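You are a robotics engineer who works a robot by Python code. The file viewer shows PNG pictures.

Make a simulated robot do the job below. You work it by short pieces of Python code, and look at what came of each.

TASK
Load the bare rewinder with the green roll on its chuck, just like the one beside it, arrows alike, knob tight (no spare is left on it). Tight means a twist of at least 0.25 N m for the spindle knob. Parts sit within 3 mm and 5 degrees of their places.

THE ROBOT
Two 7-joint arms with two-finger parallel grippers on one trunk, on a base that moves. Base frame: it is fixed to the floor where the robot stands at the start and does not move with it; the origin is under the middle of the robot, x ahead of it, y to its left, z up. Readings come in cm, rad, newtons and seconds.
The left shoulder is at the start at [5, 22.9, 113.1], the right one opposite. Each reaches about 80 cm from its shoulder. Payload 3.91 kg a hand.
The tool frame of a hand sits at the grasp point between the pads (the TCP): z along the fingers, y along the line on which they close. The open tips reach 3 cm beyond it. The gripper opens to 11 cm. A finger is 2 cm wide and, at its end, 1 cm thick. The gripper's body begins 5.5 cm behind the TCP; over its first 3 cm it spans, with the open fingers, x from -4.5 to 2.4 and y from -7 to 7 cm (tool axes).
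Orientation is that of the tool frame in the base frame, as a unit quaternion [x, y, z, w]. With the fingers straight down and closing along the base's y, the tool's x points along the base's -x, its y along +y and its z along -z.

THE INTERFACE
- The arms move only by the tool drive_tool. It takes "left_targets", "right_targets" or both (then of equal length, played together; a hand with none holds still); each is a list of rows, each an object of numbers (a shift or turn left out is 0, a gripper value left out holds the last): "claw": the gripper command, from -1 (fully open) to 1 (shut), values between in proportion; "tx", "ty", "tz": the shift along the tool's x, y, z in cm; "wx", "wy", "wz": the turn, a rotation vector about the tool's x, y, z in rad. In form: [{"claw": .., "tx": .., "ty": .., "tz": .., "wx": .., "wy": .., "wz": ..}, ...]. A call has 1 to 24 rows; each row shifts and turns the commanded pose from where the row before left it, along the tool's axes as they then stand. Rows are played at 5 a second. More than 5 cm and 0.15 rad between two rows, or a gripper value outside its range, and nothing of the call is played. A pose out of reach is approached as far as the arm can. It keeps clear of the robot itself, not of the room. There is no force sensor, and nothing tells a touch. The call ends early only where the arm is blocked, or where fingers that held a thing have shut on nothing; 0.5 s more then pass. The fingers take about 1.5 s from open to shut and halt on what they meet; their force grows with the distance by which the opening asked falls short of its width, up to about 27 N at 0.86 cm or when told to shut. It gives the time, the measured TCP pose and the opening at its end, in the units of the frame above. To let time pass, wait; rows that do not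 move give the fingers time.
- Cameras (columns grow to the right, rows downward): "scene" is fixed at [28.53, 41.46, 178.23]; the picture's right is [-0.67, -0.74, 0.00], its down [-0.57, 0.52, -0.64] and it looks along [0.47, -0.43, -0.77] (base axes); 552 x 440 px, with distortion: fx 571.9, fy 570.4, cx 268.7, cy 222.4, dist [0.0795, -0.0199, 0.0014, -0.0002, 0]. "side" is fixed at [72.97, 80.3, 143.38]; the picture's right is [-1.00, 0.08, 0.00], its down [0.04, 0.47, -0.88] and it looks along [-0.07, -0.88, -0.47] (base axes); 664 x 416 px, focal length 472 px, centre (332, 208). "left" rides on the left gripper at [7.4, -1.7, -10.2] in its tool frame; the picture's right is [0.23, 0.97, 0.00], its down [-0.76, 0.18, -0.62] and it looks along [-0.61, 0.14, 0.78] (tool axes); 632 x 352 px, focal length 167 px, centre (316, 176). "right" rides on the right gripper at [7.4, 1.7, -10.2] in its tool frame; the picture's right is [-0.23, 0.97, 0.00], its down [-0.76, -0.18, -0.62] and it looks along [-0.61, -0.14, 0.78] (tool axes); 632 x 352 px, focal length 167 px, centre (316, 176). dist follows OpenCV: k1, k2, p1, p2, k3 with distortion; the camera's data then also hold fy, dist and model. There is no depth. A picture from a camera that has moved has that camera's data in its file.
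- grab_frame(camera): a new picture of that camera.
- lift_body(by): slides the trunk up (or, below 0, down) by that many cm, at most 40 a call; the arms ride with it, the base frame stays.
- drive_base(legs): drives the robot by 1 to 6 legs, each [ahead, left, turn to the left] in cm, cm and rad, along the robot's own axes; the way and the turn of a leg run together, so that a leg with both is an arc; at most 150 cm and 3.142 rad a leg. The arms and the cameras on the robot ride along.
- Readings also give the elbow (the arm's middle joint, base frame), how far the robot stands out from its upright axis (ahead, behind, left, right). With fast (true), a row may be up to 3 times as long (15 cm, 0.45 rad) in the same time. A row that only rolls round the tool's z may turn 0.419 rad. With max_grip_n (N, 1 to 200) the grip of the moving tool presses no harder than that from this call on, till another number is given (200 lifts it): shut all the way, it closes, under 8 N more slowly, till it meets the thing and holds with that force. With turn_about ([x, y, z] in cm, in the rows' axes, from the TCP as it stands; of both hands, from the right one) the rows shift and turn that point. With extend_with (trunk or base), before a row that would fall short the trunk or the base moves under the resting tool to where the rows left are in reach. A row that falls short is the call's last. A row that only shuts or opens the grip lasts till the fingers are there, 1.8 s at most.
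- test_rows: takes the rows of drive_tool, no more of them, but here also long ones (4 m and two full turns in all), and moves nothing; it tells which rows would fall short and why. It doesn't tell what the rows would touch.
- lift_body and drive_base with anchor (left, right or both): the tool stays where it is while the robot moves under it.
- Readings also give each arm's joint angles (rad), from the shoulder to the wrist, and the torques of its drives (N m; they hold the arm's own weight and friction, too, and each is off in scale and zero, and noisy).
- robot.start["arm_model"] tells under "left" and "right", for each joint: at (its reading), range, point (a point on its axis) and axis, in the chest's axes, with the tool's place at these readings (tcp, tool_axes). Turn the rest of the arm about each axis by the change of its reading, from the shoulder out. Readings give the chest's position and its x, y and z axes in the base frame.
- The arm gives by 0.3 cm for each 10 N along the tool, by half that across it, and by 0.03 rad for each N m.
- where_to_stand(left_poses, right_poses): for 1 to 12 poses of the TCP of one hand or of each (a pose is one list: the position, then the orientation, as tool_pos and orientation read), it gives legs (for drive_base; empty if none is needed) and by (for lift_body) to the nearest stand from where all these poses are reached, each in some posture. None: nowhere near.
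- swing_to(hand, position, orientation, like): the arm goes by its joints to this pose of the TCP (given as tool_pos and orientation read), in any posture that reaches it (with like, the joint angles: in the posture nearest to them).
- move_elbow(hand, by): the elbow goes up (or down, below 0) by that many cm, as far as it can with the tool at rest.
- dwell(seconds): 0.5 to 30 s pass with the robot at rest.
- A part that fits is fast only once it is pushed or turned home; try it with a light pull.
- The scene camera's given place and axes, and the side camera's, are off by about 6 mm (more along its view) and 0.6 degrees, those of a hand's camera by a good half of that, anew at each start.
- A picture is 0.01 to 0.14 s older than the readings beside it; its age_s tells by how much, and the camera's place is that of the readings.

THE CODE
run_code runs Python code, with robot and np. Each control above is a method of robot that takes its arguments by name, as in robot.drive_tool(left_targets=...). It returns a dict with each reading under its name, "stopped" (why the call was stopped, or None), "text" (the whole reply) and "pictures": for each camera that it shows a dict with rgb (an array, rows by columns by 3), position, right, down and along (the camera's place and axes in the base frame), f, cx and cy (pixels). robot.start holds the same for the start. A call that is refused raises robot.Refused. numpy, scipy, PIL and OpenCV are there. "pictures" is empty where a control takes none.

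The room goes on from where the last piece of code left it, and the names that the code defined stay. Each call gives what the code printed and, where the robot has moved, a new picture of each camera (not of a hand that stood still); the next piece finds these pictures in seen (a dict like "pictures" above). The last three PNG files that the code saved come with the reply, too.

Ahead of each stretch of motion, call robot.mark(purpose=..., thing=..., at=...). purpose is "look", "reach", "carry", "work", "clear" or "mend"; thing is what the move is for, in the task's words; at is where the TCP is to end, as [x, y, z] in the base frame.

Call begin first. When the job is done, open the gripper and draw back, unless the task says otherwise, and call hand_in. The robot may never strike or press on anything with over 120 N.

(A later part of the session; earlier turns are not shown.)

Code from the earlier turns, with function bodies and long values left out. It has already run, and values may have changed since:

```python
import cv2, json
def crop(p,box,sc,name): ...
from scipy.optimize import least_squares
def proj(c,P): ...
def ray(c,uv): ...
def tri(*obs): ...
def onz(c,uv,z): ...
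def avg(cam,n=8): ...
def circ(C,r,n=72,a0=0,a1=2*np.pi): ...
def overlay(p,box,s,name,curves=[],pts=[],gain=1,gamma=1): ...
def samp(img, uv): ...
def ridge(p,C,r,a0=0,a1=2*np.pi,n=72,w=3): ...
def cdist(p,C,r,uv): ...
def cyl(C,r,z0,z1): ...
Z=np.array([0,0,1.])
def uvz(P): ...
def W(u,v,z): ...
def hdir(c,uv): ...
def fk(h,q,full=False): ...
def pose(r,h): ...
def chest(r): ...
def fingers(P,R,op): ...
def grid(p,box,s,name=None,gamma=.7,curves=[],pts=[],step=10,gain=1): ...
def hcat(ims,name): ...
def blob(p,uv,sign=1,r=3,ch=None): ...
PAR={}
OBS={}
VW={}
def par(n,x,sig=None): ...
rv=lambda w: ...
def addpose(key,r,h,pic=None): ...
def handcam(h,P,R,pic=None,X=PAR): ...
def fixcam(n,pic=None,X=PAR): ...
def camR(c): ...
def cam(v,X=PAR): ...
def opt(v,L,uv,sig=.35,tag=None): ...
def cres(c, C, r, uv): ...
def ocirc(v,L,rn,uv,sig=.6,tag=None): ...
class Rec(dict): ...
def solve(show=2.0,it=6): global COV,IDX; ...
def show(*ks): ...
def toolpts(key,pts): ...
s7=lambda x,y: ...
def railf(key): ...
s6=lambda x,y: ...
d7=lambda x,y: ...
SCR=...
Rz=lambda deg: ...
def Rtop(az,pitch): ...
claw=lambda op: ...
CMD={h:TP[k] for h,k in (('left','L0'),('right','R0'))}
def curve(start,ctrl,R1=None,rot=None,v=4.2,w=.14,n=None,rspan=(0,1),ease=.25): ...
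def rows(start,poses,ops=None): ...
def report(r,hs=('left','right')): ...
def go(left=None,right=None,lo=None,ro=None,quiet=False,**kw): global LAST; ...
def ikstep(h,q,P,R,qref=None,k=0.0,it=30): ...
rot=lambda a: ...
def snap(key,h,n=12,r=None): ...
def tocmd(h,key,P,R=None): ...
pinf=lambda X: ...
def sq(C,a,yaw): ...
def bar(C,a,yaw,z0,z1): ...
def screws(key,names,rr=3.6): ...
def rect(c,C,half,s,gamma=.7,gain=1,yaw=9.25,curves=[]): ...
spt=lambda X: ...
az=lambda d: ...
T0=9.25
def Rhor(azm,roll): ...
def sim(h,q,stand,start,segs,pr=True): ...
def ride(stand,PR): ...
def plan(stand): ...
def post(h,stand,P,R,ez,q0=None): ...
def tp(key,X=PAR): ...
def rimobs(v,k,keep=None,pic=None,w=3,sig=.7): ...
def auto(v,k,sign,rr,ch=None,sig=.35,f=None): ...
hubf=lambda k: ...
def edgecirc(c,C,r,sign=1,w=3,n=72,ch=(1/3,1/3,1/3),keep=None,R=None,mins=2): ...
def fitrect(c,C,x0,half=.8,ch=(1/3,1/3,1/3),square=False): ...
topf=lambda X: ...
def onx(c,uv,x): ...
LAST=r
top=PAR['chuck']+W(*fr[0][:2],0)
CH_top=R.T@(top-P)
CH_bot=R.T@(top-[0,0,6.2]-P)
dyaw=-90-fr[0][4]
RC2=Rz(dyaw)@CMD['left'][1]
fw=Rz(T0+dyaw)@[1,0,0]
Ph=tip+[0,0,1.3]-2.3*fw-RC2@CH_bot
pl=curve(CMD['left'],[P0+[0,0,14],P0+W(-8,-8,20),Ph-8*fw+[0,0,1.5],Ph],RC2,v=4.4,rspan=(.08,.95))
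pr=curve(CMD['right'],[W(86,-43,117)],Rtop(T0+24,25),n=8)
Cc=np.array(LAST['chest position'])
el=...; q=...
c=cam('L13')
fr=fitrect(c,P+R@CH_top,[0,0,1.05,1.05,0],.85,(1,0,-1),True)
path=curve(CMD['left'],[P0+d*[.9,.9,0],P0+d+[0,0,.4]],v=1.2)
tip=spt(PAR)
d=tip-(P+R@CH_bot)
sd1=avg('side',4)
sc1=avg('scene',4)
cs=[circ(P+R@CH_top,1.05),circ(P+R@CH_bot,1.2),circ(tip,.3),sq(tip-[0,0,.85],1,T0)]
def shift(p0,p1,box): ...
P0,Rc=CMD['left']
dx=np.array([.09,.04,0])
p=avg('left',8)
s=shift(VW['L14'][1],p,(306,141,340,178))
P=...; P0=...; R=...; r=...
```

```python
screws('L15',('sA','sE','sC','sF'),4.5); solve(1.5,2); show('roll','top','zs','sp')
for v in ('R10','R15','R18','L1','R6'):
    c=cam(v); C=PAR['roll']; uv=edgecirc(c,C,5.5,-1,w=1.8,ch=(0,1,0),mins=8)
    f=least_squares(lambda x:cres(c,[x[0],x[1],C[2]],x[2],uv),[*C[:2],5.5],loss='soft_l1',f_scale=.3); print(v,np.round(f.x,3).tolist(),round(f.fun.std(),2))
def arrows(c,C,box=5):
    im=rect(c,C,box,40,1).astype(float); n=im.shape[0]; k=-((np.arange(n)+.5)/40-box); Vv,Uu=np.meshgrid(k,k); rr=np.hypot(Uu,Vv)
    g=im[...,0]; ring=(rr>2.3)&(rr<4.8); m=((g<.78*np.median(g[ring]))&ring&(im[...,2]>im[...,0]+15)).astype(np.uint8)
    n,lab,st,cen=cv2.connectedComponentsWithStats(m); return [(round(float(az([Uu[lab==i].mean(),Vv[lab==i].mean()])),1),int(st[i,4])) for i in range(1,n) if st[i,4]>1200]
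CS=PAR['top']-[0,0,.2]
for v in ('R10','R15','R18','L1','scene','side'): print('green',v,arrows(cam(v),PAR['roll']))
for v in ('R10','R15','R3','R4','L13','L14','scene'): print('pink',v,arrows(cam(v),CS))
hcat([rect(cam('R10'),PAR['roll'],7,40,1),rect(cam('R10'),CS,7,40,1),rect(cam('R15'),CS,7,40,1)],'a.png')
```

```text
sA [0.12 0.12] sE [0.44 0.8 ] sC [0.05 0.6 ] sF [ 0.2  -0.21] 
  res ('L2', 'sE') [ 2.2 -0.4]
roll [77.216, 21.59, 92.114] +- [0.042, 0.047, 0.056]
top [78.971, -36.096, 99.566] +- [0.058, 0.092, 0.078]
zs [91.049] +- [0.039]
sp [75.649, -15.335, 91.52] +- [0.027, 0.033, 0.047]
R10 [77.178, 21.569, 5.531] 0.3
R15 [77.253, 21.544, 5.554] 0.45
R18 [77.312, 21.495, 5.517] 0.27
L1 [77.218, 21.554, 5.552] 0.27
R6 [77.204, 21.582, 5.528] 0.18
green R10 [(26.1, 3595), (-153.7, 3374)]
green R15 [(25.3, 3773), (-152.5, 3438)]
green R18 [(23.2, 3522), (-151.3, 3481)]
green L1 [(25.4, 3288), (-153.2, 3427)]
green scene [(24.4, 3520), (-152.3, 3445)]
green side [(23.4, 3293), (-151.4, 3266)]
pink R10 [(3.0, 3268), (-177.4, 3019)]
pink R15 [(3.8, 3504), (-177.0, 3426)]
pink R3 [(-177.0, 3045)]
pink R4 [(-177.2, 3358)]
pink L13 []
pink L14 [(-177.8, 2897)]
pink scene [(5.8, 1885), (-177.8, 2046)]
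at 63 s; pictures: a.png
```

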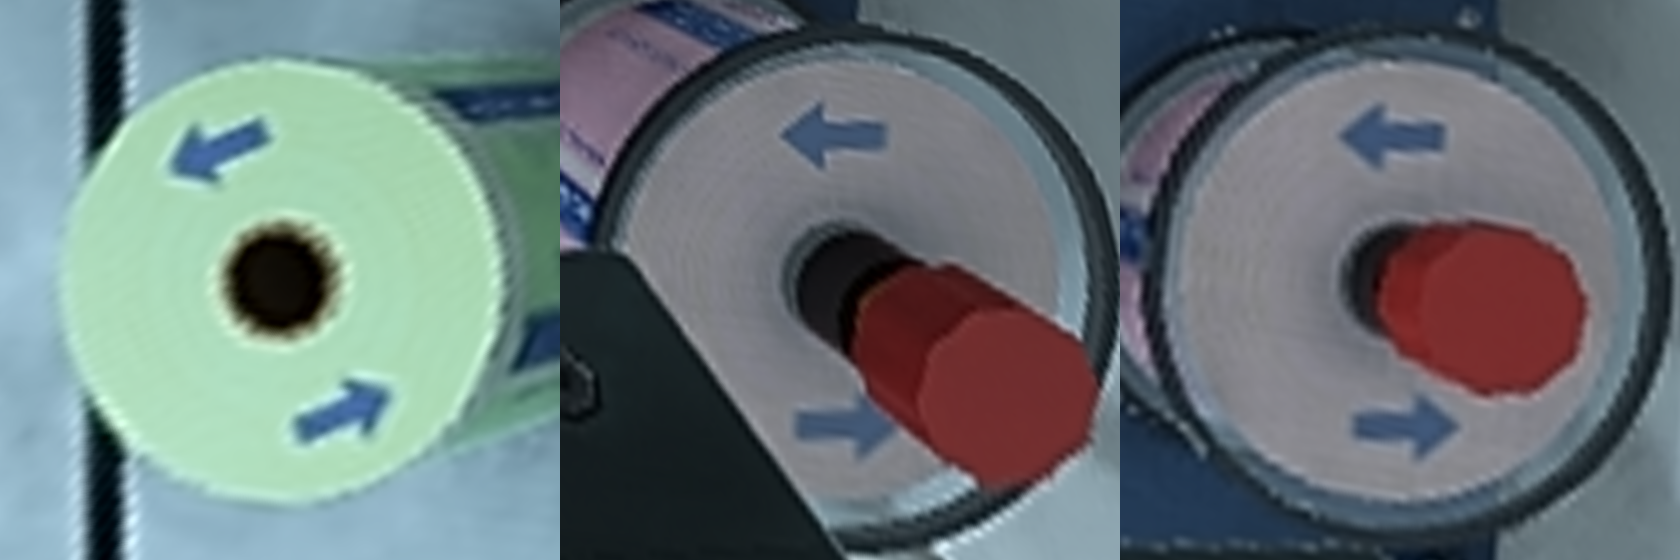

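```python
P0,Rc=CMD['left']
robot.mark(purpose='clear',thing='chuck',at=(P0+[0,0,7.5]).round(1).tolist())
up=[(P0,Rc)]+[(P0+[0,0,z],Rc) for z in (1.5,4.3,7.5)]
RR=Rtop(T0+15,0); fw=RR[:,0]; Pover=PAR['roll']-3.3*fw+[0,0,3+2.0]
path=curve(up[-1],[up[-1][0]+W(0,6,4),Pover+[0,0,9],Pover],RR,v=4.4,rspan=(0,.9))
print(len(path),robot.test_rows(left_targets=rows(CMD['left'],up+path))['text'])
r=go(left=up,lo=[4.4,5,6,7],quiet=True)
robot.mark(purpose='reach',thing='green roll',at=(PAR['roll']-2.1*fw+[0,0,-1.5]).round(1).tolist())
r=go(left=path,lo=11)
snap('L16','left',16); c=cam('L16'); C=PAR['roll']
uv=edgecirc(c,C,5.5,-1,w=3,ch=(0,1,0),mins=8,keep=lambda u:(u[:,1]<118)|((u[:,0]>275)&(u[:,0]<355)))
f=least_squares(lambda x:cres(c,[x[0],x[1],C[2]],x[2],uv),[*C[:2],5.5],loss='soft_l1',f_scale=.3); print(np.round(f.x,3).tolist(),round(f.fun.std(),2),C)
grid(c,(220,40,420,210),6,'a.png',curves=[circ(C,5.5),circ(C,1.27)],gamma=1);
```

```text
14 every row is in reach
t 68.1 stopped None chest [33.42, 0.78, 113.03] out [63.3, 29.5, 51.3, 50.0]
  left P [74.21 20.25 97.04] uvz [76.5   8.06 97.04] dP [ 0.    0.02 -0.07] dR(deg) [ 0.1  -0.45 -0.01] open 11.0
    q [2.032, 0.824, -2.03, 2.009, -1.337, 1.344, 1.51] elbow uvz [ 65.12  35.32 122.36] tau [9.51, -2.01, 5.12, -0.33, -0.03, -0.13, -0.1]
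[77.267, 21.484, 5.481] 0.16 [77.22 21.59 92.11]
at 68 s; pictures: scene, left, side, a.png
```

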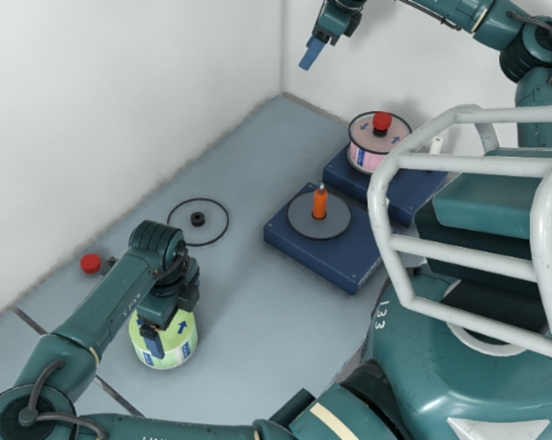

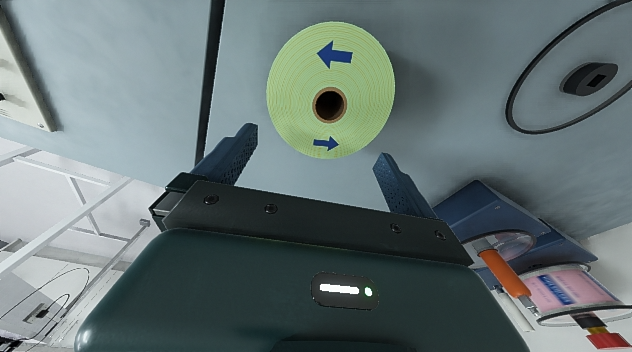

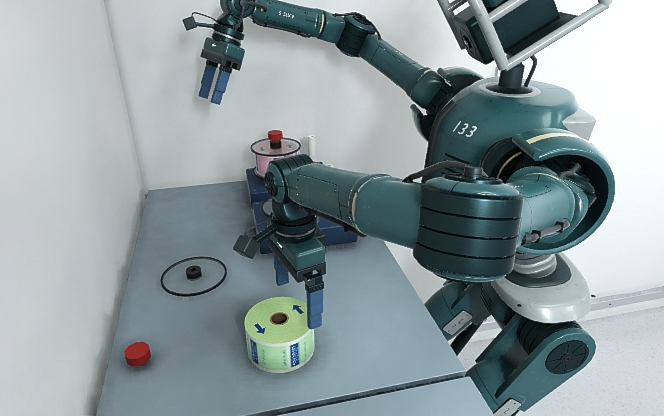

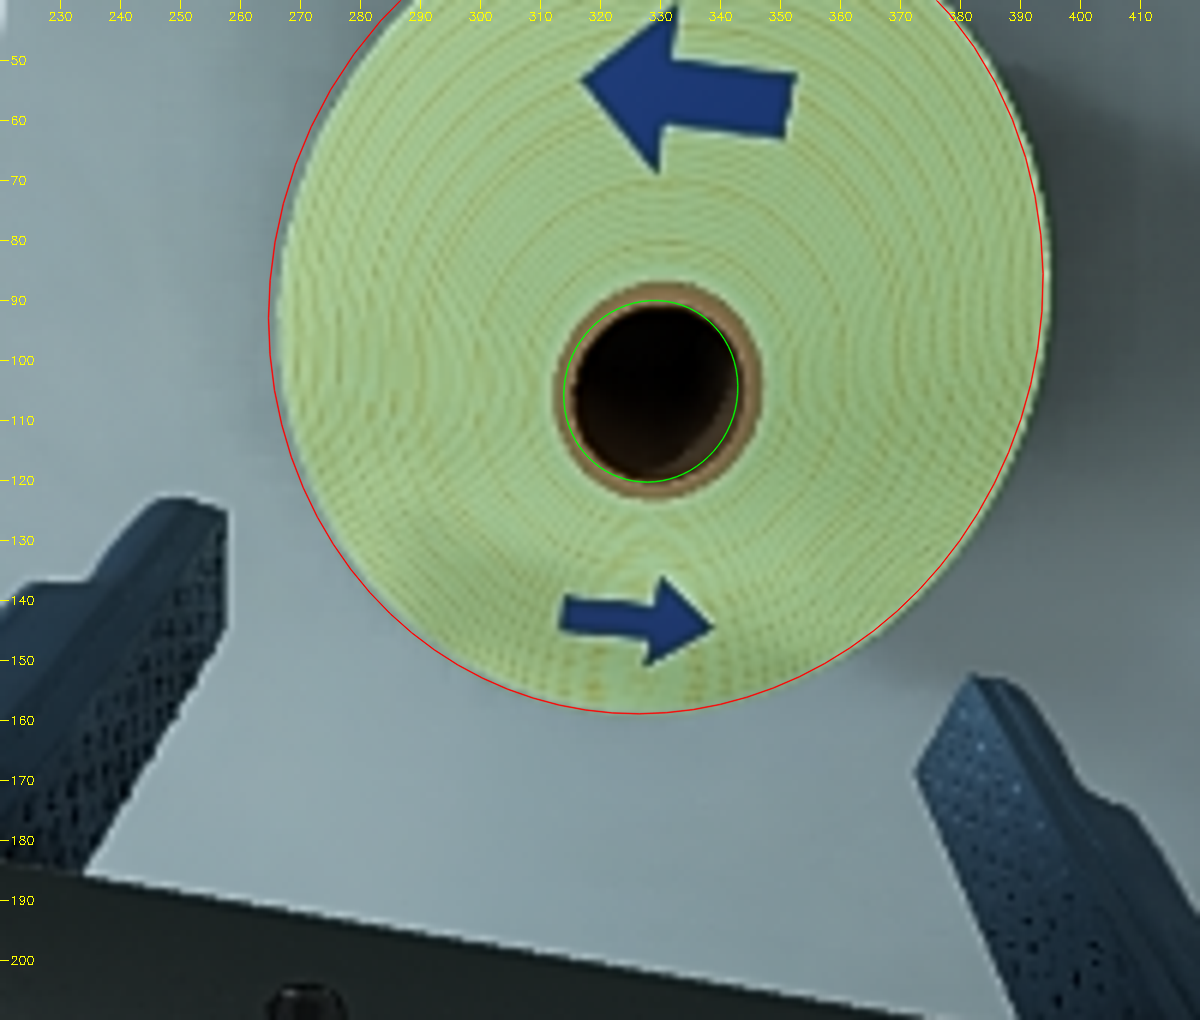

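```python
Cr=np.array([f.x[0],f.x[1],C[2]])
Pc,Rc=tocmd('left','L16',Cr-2.05*fw+[0,0,-1.5],RR); P0=CMD['left'][0]
path=[(Pc-a*fw+[0,0,b],Rc) for a,b in ((1.2,5.8),(1.1,4.4),(1.0,2.8),(.85,1.3),(.6,.4),(.3,0),(0,0))]
r=go(left=path)
def rollfit(key,C0,free_z=False):
    c=cam(key); uv=edgecirc(c,C0,5.5,-1,w=5,ch=(0,1,-.7),mins=5,keep=lambda u:(u[:,1]>4)&(u[:,1]<178))
    uv2=edgecirc(c,C0,1.5,1,w=4,ch=(0,1,0),mins=5)
    g=lambda x:np.array([x[0],x[1],x[2] if free_z else C0[2]])
    f=least_squares(lambda x:cres(c,g(x),5.5 if free_z else x[2],uv),[*C0[:2],C0[2] if free_z else 5.5],loss='soft_l1',f_scale=.3); print(np.round(f.x,3).tolist(),round(np.median(abs(f.fun)),2),len(uv)); return g(f.x)
snap('L17','left',8); P,R=tp('L17'); C1=rollfit('L17',Cr); l=R.T@(C1-P); print(l)
if abs(l[0]-2.05)<.3 and abs(l[1])<.2:
    r=go(left=[CMD['left']],lo=0,max_grip_n=200)
    snap('L18','left',12); P,R=tp('L18'); C1=rollfit('L18',Cr); print(R.T@(C1-P))
    grid(cam('L18'),(200,0,450,220),5,'a.png',curves=[circ(C1,5.5),circ(C1,1.27)],gamma=1)
```

```text
t 69.8 stopped None chest [33.38, 0.7, 113.09] out [63.3, 29.5, 50.6, 50.0]
  left P [75.45 20.46 90.74] uvz [77.76  8.07 90.74] dP [ 0.11 -0.19  0.01] dR(deg) [0.2  0.15 0.14] open 11.0
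    q [1.911, 0.782, -2.108, 1.946, -1.438, 1.222, 1.497] elbow uvz [ 66.73  33.8  119.93] tau [10.48, -2.36, 5.89, -0.35, -0.06, -0.35, -0.19]
[77.251, 21.327, 5.524] 0.15 44
[ 1.98 -0.07 -1.38]
t 70.8 stopped None chest [33.39, 0.69, 113.09] out [63.3, 29.5, 50.6, 50.0]
  left P [75.46 20.48 90.78] uvz [77.77  8.08 90.78] dP [ 0.12 -0.17  0.05] dR(deg) [0.09 0.12 0.28] open 10.8
    q [1.913, 0.785, -2.107, 1.948, -1.438, 1.222, 1.497] elbow uvz [ 66.99  34.25 119.96] tau [10.8, -1.58, 5.51, -0.12, 0.02, -0.08, -0.14]
[77.292, 21.267, 5.522] 0.12 45
[ 1.98  0.02 -1.34]
at 71 s; pictures: scene, left, side, a.png
```

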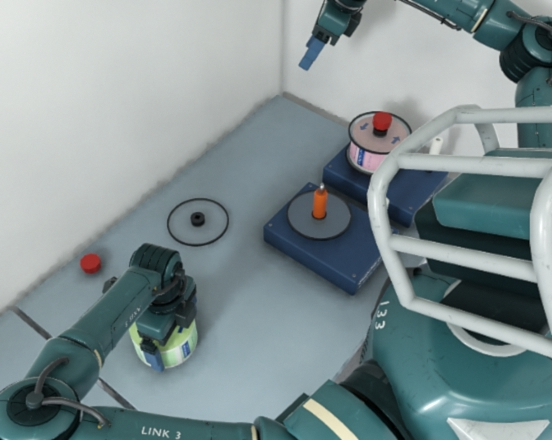

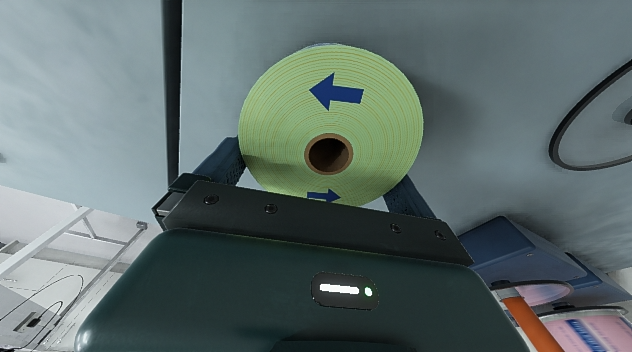

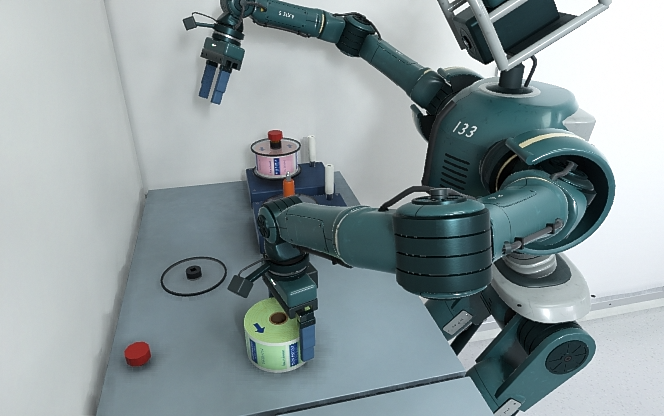

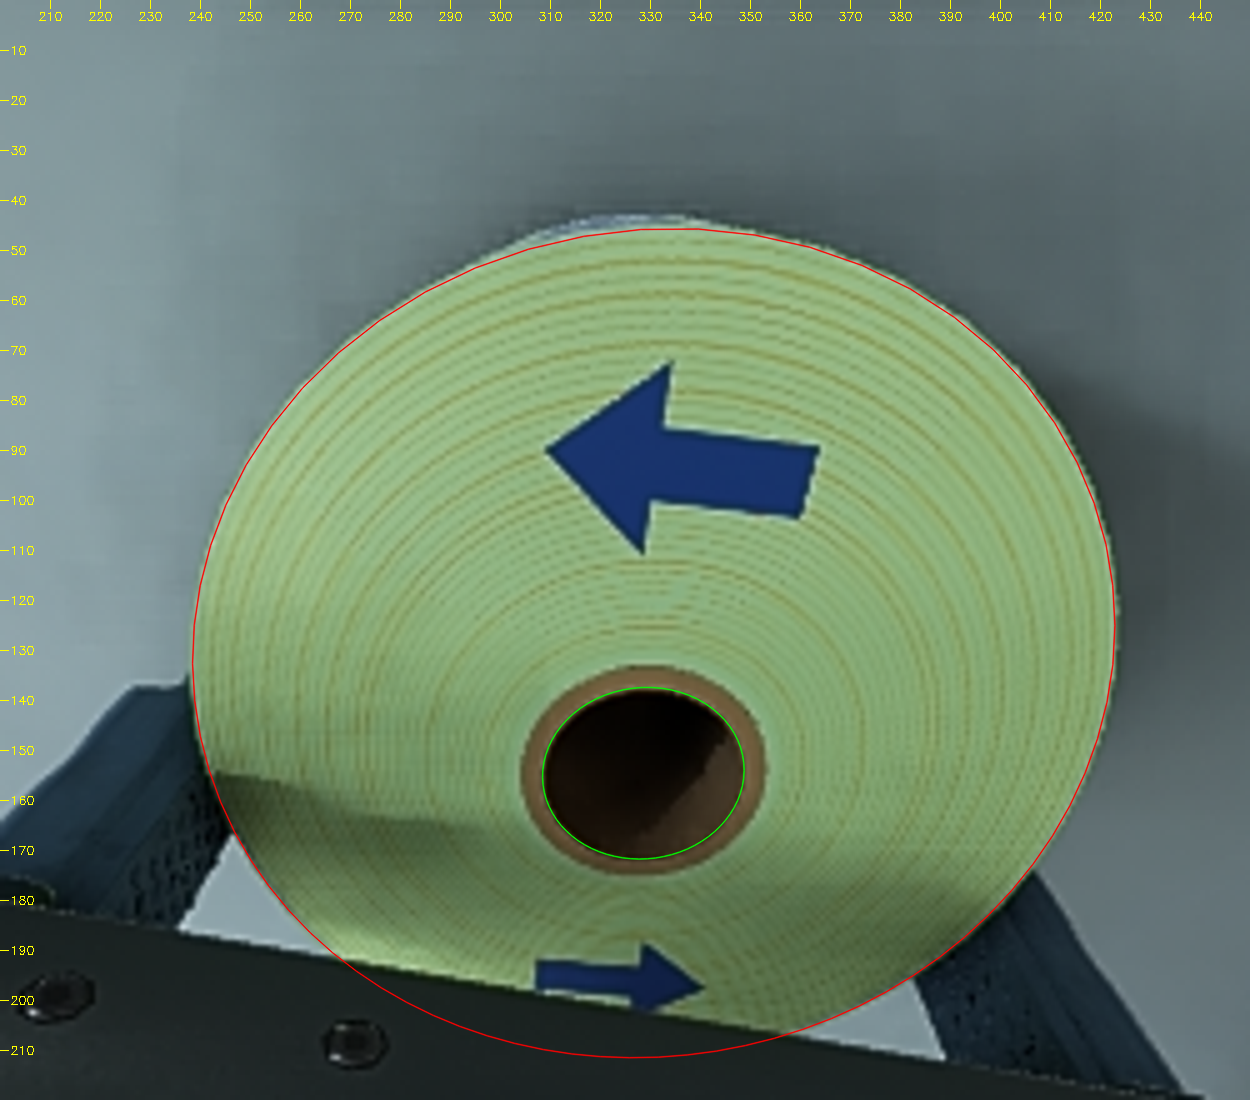

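```python
def rollpose(pic,x0):
    "5-dof pose of the roll's top face in the left tool frame"
    Rd=Rtop(0,0); c=handcam('left',np.zeros(3),Rd,pic); C0=Rd@x0[:3]
    uv=edgecirc(c,C0,5.5,-1,w=6,ch=(0,1,-.7),mins=5,keep=lambda u:(u[:,1]>4)&(u[:,1]<176)); uv2=edgecirc(c,C0,1.52,1,w=2.5,ch=(-.7,1,0),mins=5)
    def f(x):
        cc=handcam('left',np.zeros(3),rv([x[3],x[4],0])@Rd,pic); Cw=rv([x[3],x[4],0])@Rd@x[:3]
        return np.r_[cres(cc,Cw,5.5,uv),cres(cc,Cw,x[5],uv2)]
    r=least_squares(f,[*x0[:3],0,0,1.52],loss='soft_l1',f_scale=.3); x=r.x.copy(); x[3:5]=np.degrees(x[3:5]); return x,np.median(abs(r.fun))
P,R=tp('L18'); x0,e=rollpose(VW['L18'][1],R.T@(C1-P)); print(x0,e)
RO_top=x0[:3].copy(); RO_ax=R.T@Z; RO_bot=RO_top-6.05*RO_ax
RR2=Rz(-23)@CMD['left'][1]; tip=spt(PAR)
robot.mark(purpose='carry',thing='green roll',at=(PAR['sp']+[0,0,1.65]-RR2@RO_bot).round(1).tolist())
P0,Rc=CMD['left']
r=go(left=[(P0+[0,0,z],Rc) for z in (.4,1.1,1.8)])
x1,e=rollpose(avg('left',4),x0); print(x1,e)
if np.linalg.norm(x1[:3]-x0[:3])<.12 and r['left_opening']>10.7:
    P0=CMD['left'][0]; Ph=tip+[0,0,.8]-RR2@RO_bot
    pl=curve(CMD['left'],[P0+[0,0,16],P0+W(0,-8,19),Ph+W(1,10,2.5),Ph+[0,0,2.5],Ph],RR2,v=3.6)
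    print(len(pl),robot.test_rows(left_targets=rows(CMD['left'],pl))['text'],min((p+R_@RO_bot)[2] for p,R_ in pl if np.linalg.norm((p+R_@RO_bot-tip)[:2])<9))
    r=go(left=pl)
    snap('L19','left',8); snap('R19','right',8); sd1=avg('side',2); sc1=avg('scene',2)
    x2,e=rollpose(VW['L19'][1],x0); print(x2,e)
    P,R=tp('L19'); cs=[circ(P+R@RO_top,5.5),circ(P+R@RO_bot,5.5),circ(tip,.3)]
    hcat([grid(fixcam('side',sd1),(250,125,330,225),8,curves=cs),grid(fixcam('scene',sc1),(280,135,365,235),8,curves=cs)],'a.png')
    grid(cam('R19'),(150,150,290,240),9,'b.png',curves=cs)
```

```text
[ 2.    0.02 -1.39  0.21  0.06  1.54] 0.10268037699607746
t 71.8 stopped None chest [33.41, 0.7, 113.09] out [63.4, 29.5, 50.8, 49.9]
  left P [75.48 20.56 92.58] uvz [77.8   8.16 92.58] dP [ 0.14 -0.09  0.05] dR(deg) [0.04 0.35 0.39] open 10.8
    q [1.943, 0.792, -2.084, 1.95, -1.401, 1.26, 1.487] elbow uvz [ 66.27  34.39 120.56] tau [12.03, -1.84, 6.83, -0.71, -0.07, -0.03, -0.17]
[ 2.    0.02 -1.4   0.24 -0.07  1.54] 0.09245599524356983
16 every row is in reach 102.32864407664076
t 75.3 stopped None chest [33.42, 0.68, 113.1] out [63.4, 29.5, 29.5, 50.0]
  left P [ 73.86 -15.51 106.98] uvz [ 70.41 -27.18 106.98] dP [ 0.22 -0.17 -0.02] dR(deg) [-0.18 -0.01  0.28] open 10.8
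    q [2.049, -0.29, -1.749, 1.068, -1.012, 1.532, 1.328] elbow uvz [ 65.9    2.49 126.17] tau [12.48, 4.94, 5.59, -2.99, -0.09, -0.02, -0.17]
[ 2.01  0.01 -1.4   0.27 -0.08  1.54] 0.08443421644320478
at 75 s; pictures: scene, left, side, a.png, b.png
```

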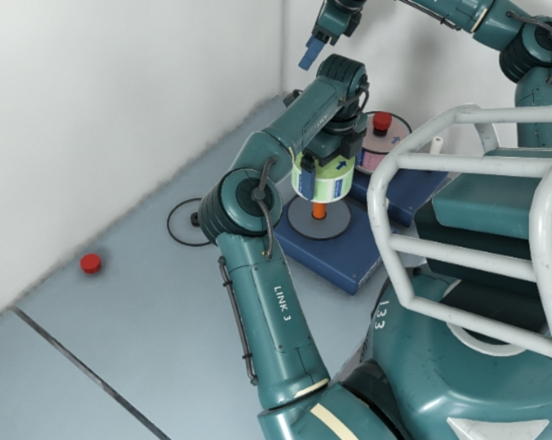

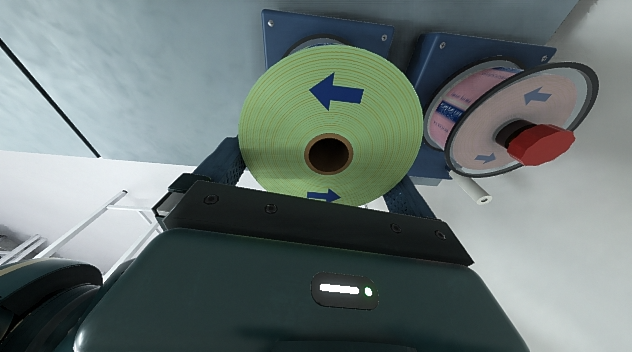

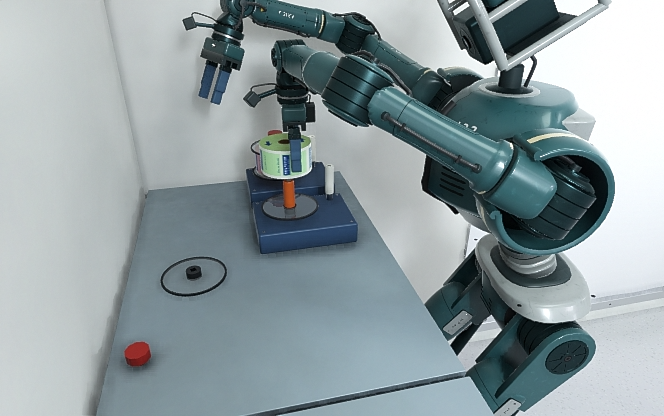

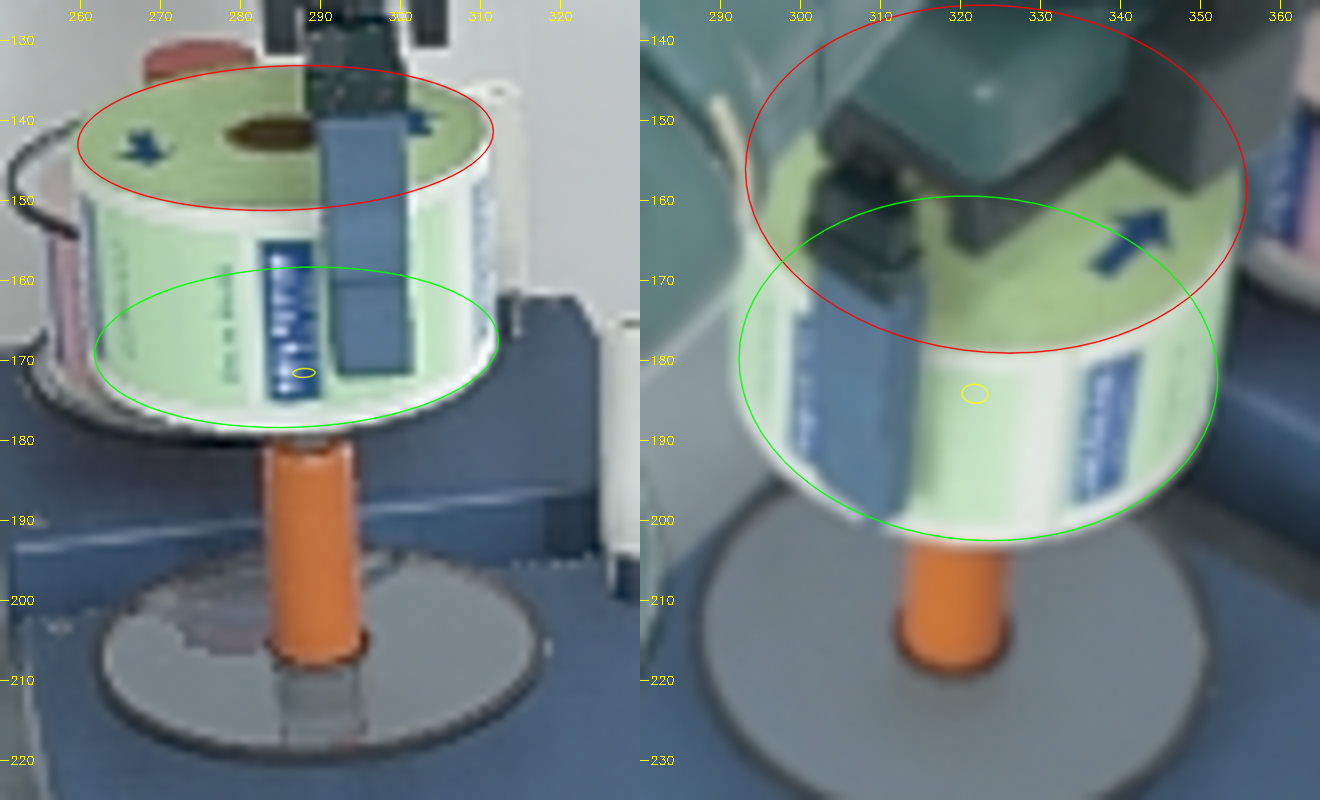

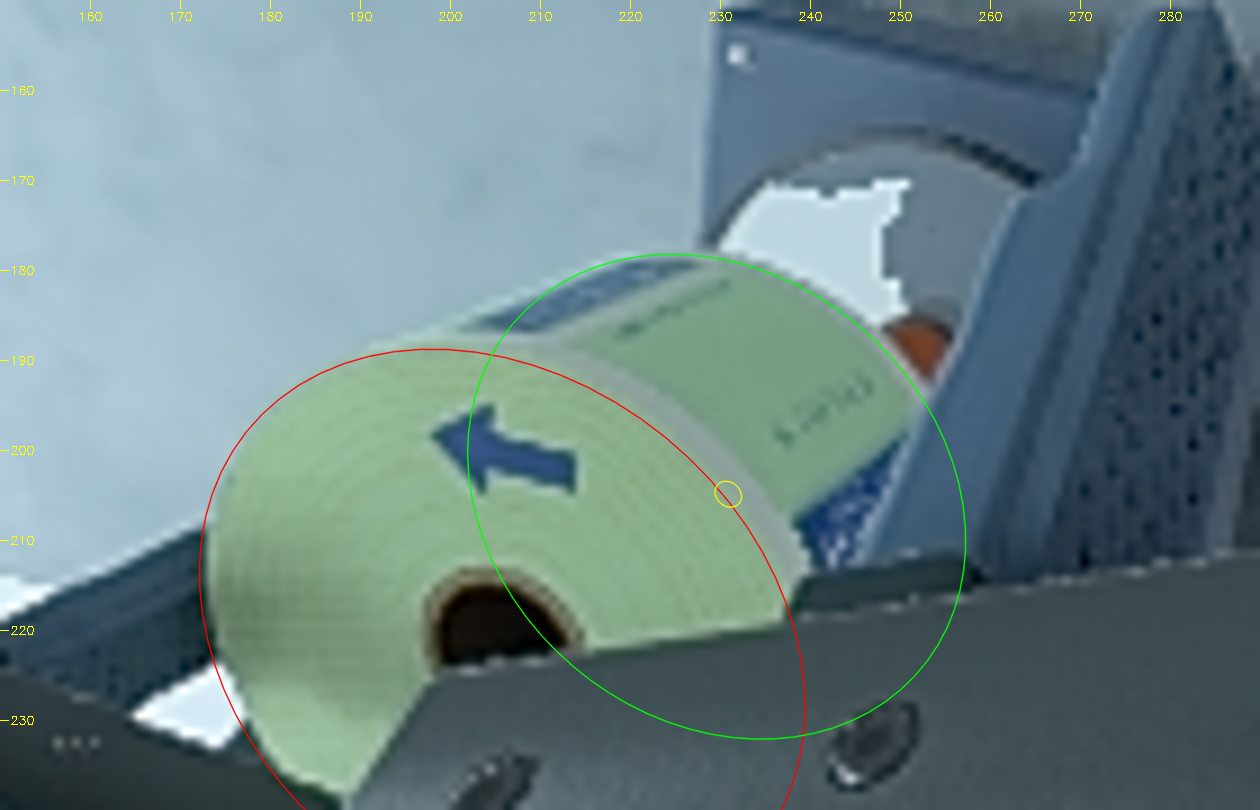

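```python
RO_top=x2[:3].copy(); RO_bot=RO_top-6.05*RO_ax
screws('L19',('sA','sE','sC'),4.5); screws('R19',('sE',),2.5); auto('R19','hub1',-1,4,None,.4,hubf('fl1')); rimobs('R19','fl1',sig=1.)
def held(key,l):
    def f(X):
        P,R=tp(key,X); return P+R@l
    return f
par('rroll',5.52,.02)
P,R=tp('L19')
uv=edgecirc(cam('R19'),P+R@RO_bot,5.5,-1,w=2,ch=(0,1,0),mins=8,keep=lambda u:(u[:,0]>222)&(u[:,0]<231)&(u[:,1]<195)); ocirc('R19',held('L19',RO_bot),'rroll',uv,.6,'robot')
uv=edgecirc(cam('R19'),P+R@RO_top,5.5,-1,w=2,ch=(0,1,-1),mins=4,keep=lambda u:(u[:,1]<215)|((u[:,0]<180)&(u[:,1]<222))); ocirc('R19',held('L19',RO_top),'rroll',uv,1.,'rotop')
uv=edgecirc(fixcam('scene',sc1),P+R@RO_bot,5.5,-1,w=2.5,ch=(0,1,0),mins=8,keep=lambda u:u[:,1]>183); par('rrollsc',5.55,.04); ocirc('scene',held('L19',RO_bot),'rrollsc',uv,.7,'robot')
solve(1.5,3); P,R=tp('L19'); tip=spt(PAR); show('p_L19','rrollsc'); print('bot',P+R@RO_bot-tip,'top',P+R@RO_top-tip, arrows(cam('L19'),P+R@RO_top))
cs=[circ(P+R@RO_top,5.5),circ(P+R@RO_bot,5.5),circ(tip,.3),circ(P+R@RO_top,1.5),circ(PAR['sp']+[0,0,1.65],6.48),circ(PAR['top']+[0,0,.17],6.48)]+cyl(PAR['sp'],1.2,93.2,99.1)
hcat([grid(fixcam('side',sd1),(250,125,330,225),8,curves=cs,gamma=1),grid(fixcam('scene',sc1),(280,135,365,245),7.3,curves=cs)],'a.png')
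grid(cam('L19'),(230,0,610,200),4.5,'b.png',curves=cs[:1]+cs[4:6],pts=[PAR[k] for k in SCR],step=20);
```

```text
sA [0.57 0.92] sE [-0.2  1.3] sC [-0.35  1.35] 
sE [ 0.08 -0.37] 
R19 hub1 [0.25 0.13]
  res ('L2', 'sE') [ 2.3 -0.4]
  res ('R19', 'robot') [-0.5  3.7  3.9]
p_L19 [0.054, 0.037, -0.06, -0.0, -0.001, 0.0] +- [0.03, 0.032, 0.038, 0.001, 0.001, 0.001]
rrollsc [5.563] +- [0.028]
bot [ 0.23 -0.11  0.75] top [ 0.22 -0.07  6.8 ] [(2.7, 3263), (-177.1, 3147)]
at 75 s; pictures: a.png, b.png
```

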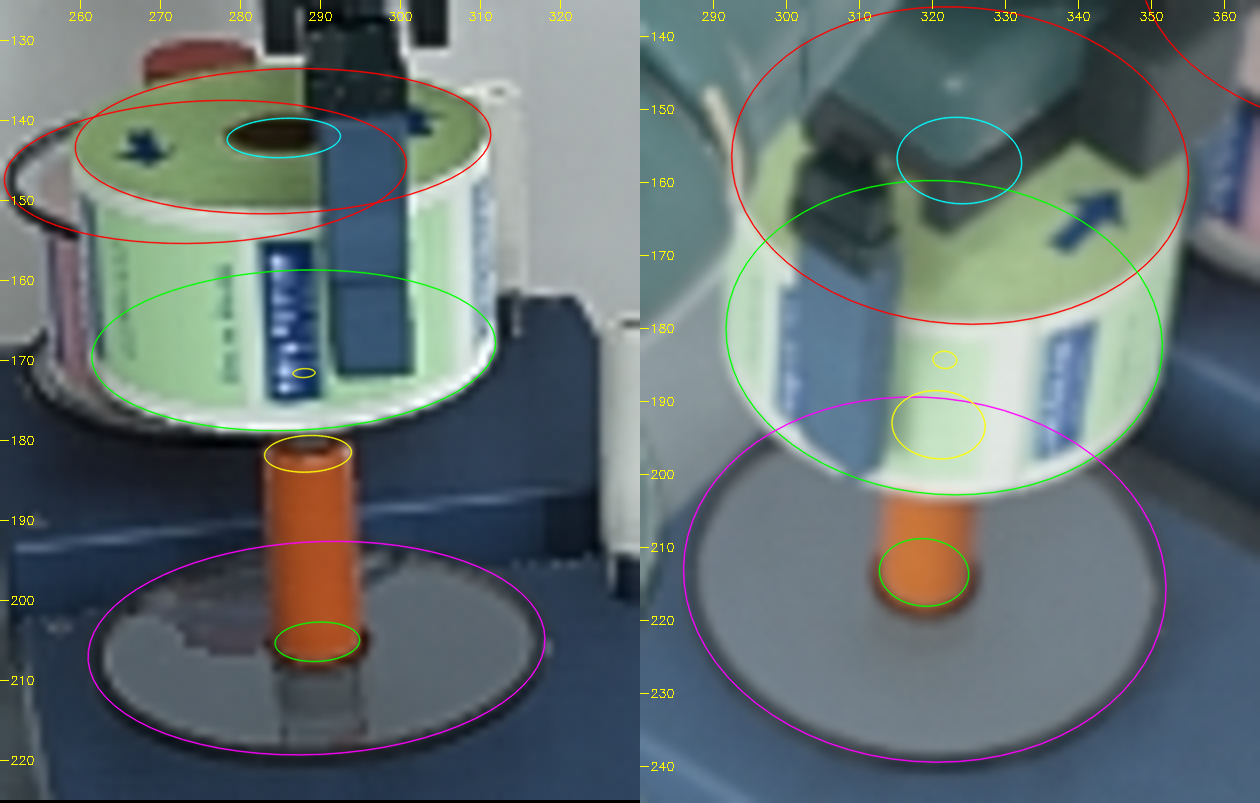

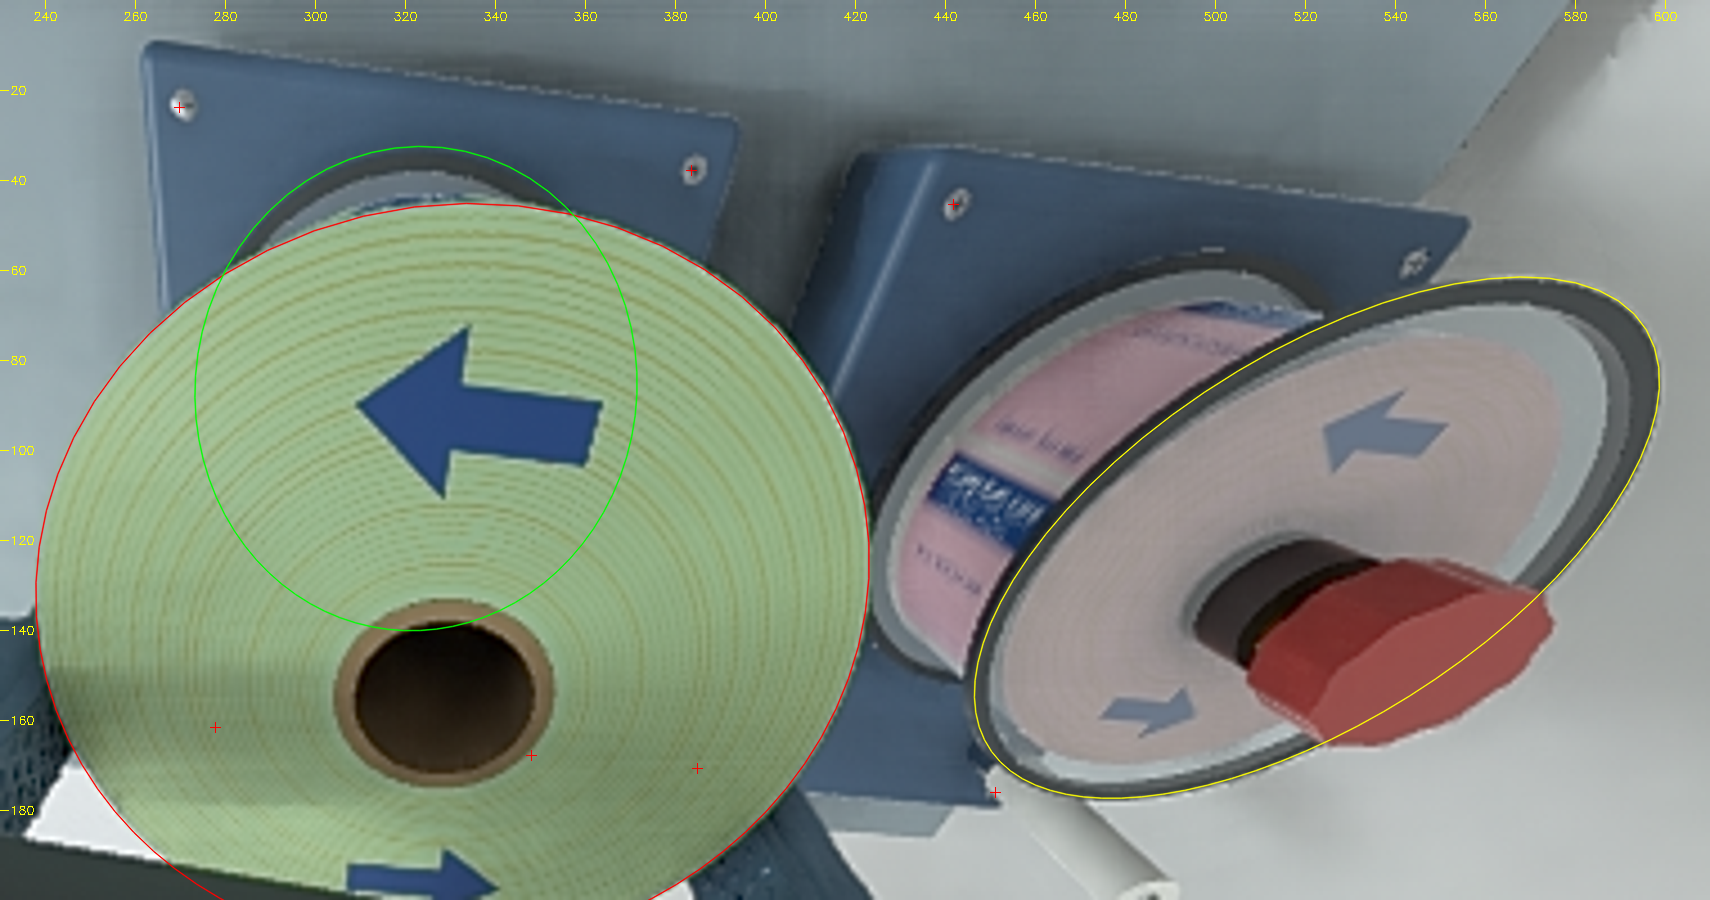

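```python
del OBS[('R19','robot')]
P0,Rc=CMD['left']; dx=np.array([-.22,.09,0]); zb0=(P+R@RO_bot)[2]
r=go(left=[(P0+dx+[0,0,z],Rc) for z in (-.4,-1.2,-2.0,-2.6,-3.0,-3.35,-3.7)])
x3,e=rollpose(avg('left',4),x0); print(x3,e)
if np.linalg.norm(x3[:3]-x2[:3])<.1 and abs(r['left_tool_pos'][2]-CMD['left'][0][2])<.25 and r['left_joint torques'][0]>10:
    P0=CMD['left'][0]; dz=(PAR['sp'][2]+1.66)-(zb0-3.7)-.1; print(dz)
    r=go(left=curve(CMD['left'],[P0+[0,0,dz]],v=1.1))
    snap('L20','left',8); P,R=tp('L20'); x4,e=rollpose(VW['L20'][1],x0); print(x4,P+R@x4[:3]-PAR['sp'])
    cs=cyl(PAR['sp'],5.5,93.17,99.2)
    hcat([grid(cam('L20'),(270,100,390,220),6),grid(fixcam('side',avg('side',2)),(250,150,330,225),10,curves=cs)],'b.png')
```

```text
t 77.0 stopped None chest [33.35, 0.71, 113.12] out [63.3, 29.5, 29.5, 49.9]
  left P [ 73.42 -15.31 103.66] uvz [ 70.   -26.91 103.66] dP [-0.   -0.06  0.36] dR(deg) [-0.3  -0.13  0.28] open 10.8
    q [2.004, -0.276, -1.787, 1.141, -1.047, 1.457, 1.365] elbow uvz [ 66.49   2.96 124.84] tau [9.71, 3.32, 3.16, -1.13, -0.17, -0.23, -0.1]
[ 2.01  0.01 -1.41  0.28 -0.02  1.54] 0.08306653838071582
at 77 s; pictures: scene, left, side
```

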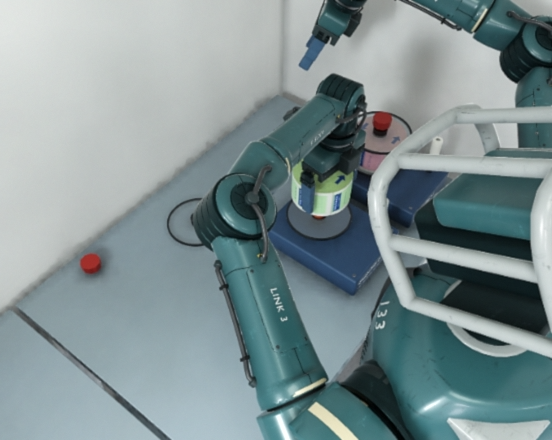

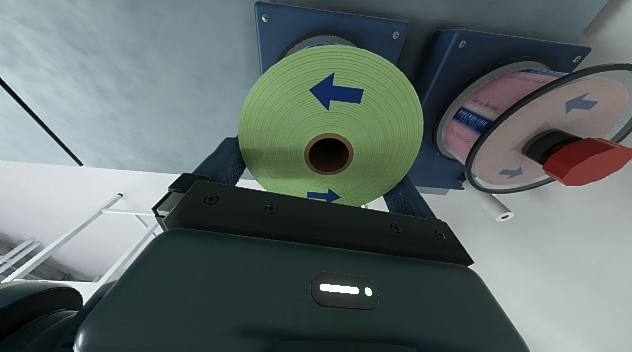

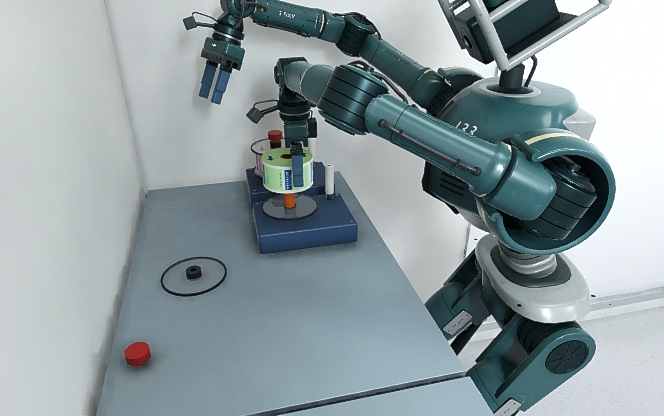

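```python
snap('L20','left',12); sd1=avg('side',2); sc1=avg('scene',2); snap('R20','right',12)
screws('L20',('sA','sE','sC'),5); screws('R20',('sE',),2.5); auto('R20','hub1',-1,4,None,.4,hubf('fl1')); rimobs('R20','fl1',sig=1.)
P,R=tp('L20')
uv=edgecirc(cam('R20'),P+R@RO_top,5.5,-1,w=2,ch=(0,1,-1),mins=4,keep=lambda u:(u[:,1]<210)|((u[:,0]<195)&(u[:,1]<222))); ocirc('R20',held('L20',RO_top),'rroll',uv,1.,'rotop')
uv=edgecirc(fixcam('scene',sc1),P+R@RO_bot,5.5,-1,w=2.5,ch=(0,1,0),mins=8,keep=lambda u:u[:,1]>196); ocirc('scene',held('L20',RO_bot),'rrollsc',uv,.7,'robot2')
solve(1.5,3); P,R=tp('L20'); tip=spt(PAR); print('bot',P+R@RO_bot-tip,'top',P+R@RO_top-tip)
def force(h,q,dtau,pt=None):
    p,r,pts_,ax=fk(h,q,True); p=p if pt is None else p+r@pt; J=np.cross(ax,(p-pts_)/100); w=1/np.array([.45,.45,.3,.3,.08,.08,.04])
    return -np.linalg.lstsq(J*w[:,None],np.array(dtau)*w,rcond=None)[0]
print('force on the roll',force('left',LAST['left_joint angles'],np.array(LAST['left_joint torques'])-[12.48, 4.94, 5.59, -2.99, -0.09, -0.02, -0.17],RO_bot))
cs=[circ(P+R@RO_top,5.5),circ(P+R@RO_bot,5.5),circ(tip,.3),circ(P+R@RO_top,1.5),circ(PAR['sp']+[0,0,1.65],6.48)]+cyl(PAR['sp'],1.2,93.2,99.1)
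hcat([grid(fixcam('side',sd1),(250,135,330,225),9,curves=cs,gamma=1),grid(fixcam('scene',sc1),(280,145,365,245),8,curves=cs)],'a.png')
```

```text
sA [-0.14  0.99] sE [-0.72  1.39] sC [0.02 0.93] 
sE [ 0.47 -0.37] 
R20 hub1 [0.22 0.  ]
  res ('L2', 'sE') [ 2.4 -0.4]
bot [-0.04  0.05 -2.52] top [-0.06  0.11  3.53]
force on the roll [-1.11  0.69  9.79]
at 77 s; pictures: a.png
```

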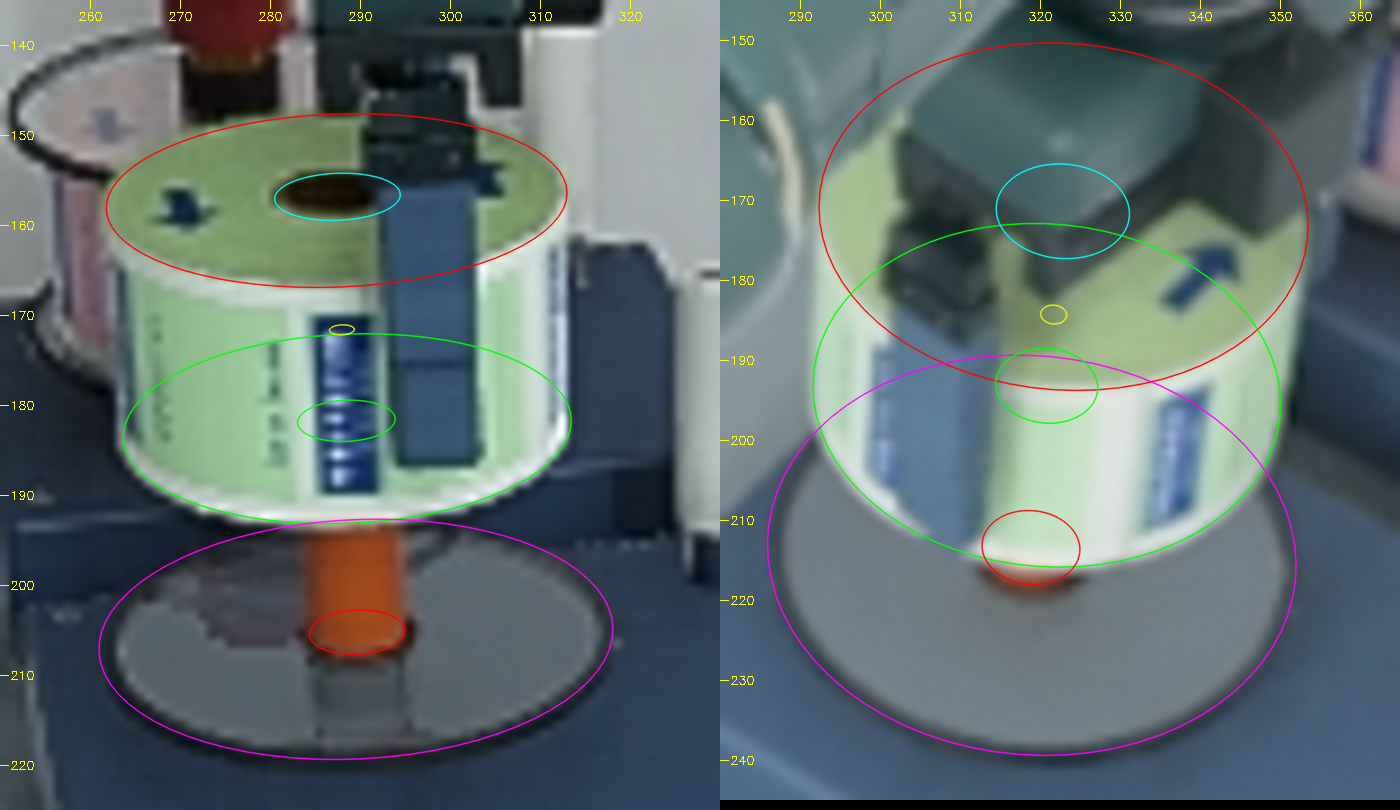

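```python
P0,Rc=CMD['left']; TAU0=np.array([12.48, 4.94, 5.59, -2.99, -0.09, -0.02, -0.17])
robot.mark(purpose='work',thing='green roll',at=(PAR['sp']+[0,0,1.65]-RR2@RO_bot).round(1).tolist())
c0=P0+[.02,-.03,0]
path=[(c0+.08*np.array([np.cos(a),np.sin(a),0]),Rc) for a in np.radians([-50,10,70,130,190,250])]+[(c0,Rc)]
r=go(left=path)
print('force',force('left',r['left_joint angles'],np.array(r['left_joint torques'])-TAU0,RO_bot))
snap('L21','left',8); x3,e=rollpose(VW['L21'][1],x0); print(x3,e); screws('L21',('sA','sE','sC'),5); solve(2,2); P,R=tp('L21'); print('bot',P+R@RO_bot-spt(PAR))
```

```text
t 78.6 stopped None chest [33.37, 0.72, 113.1] out [63.3, 29.5, 29.5, 49.9]
  left P [ 73.4  -15.32 103.66] uvz [ 69.98 -26.92 103.66] dP [-0.04 -0.04  0.36] dR(deg) [-0.3  -0.24  0.4 ] open 10.8
    q [2.005, -0.276, -1.787, 1.143, -1.047, 1.457, 1.368] elbow uvz [ 66.39   2.94 125.24] tau [9.97, 3.55, 4.19, -1.79, 0.12, -0.04, -0.21]
force [0.34 0.37 6.68]
[ 2.02  0.01 -1.42  0.29 -0.    1.54] 0.08637923430580072
sA [0.55 1.01] sE [0.28 2.02] sC [0.32 1.04] 
bot [-0.05  0.03 -2.54]
at 79 s; pictures: scene, side
```

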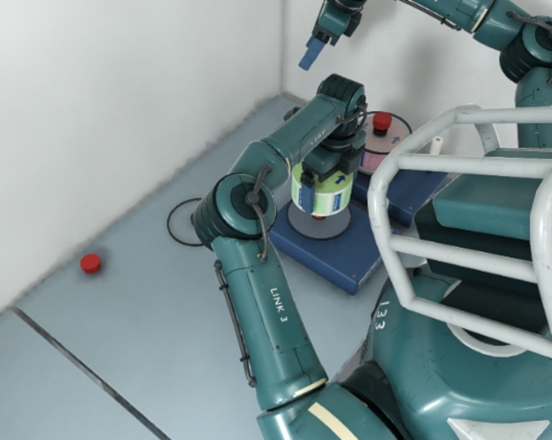

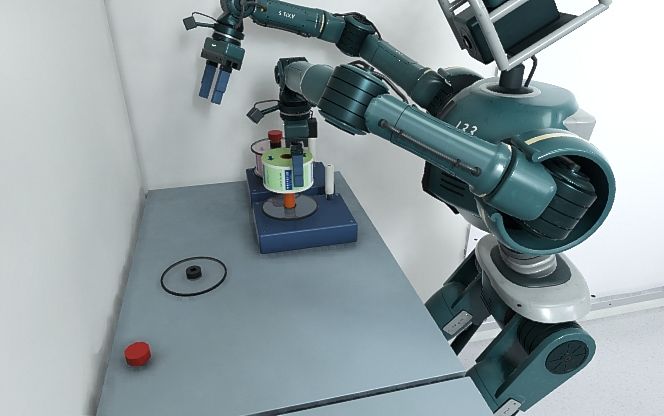

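```python
def twist(P,R,pivot_l,deg,dz=0):
    c=P+R@pivot_l; R2=Rz(deg)@R; return c+[0,0,dz]-R2@pivot_l,R2
P0,Rc=CMD['left']
r=go(left=[twist(P0,Rc,RO_bot,a,z) for a,z in ((2.5,-.1),(4,-.2),(2,-.3),(0,-.35))])
print('force',force('left',r['left_joint angles'],np.array(r['left_joint torques'])-TAU0,RO_bot))
snap('L22','left',8); x3,e=rollpose(VW['L22'][1],x0); print(x3,e); screws('L22',('sA','sE','sC'),5); solve(2,2); P,R=tp('L22'); print('bot',P+R@RO_bot-spt(PAR))
```

```text
t 79.7 stopped None chest [33.34, 0.72, 113.11] out [63.3, 29.5, 29.5, 49.9]
  left P [ 73.4  -15.32 103.64] uvz [ 69.98 -26.92 103.64] dP [-0.04 -0.04  0.69] dR(deg) [-0.41 -0.36  0.4 ] open 10.8
    q [2.004, -0.272, -1.785, 1.147, -1.049, 1.452, 1.372] elbow uvz [ 66.15   2.73 124.76] tau [7.13, 1.8, 2.4, 0.01, 0.15, -0.12, -0.24]
force [-0.02  0.97 15.2 ]
[ 2.02  0.02 -1.42  0.26 -0.01  1.54] 0.07966221434558199
sA [0.27 0.95] sE [-0.21  0.65] sC [0.39 0.85] 
bot [-0.05  0.01 -2.56]
at 80 s; pictures: scene, side
```

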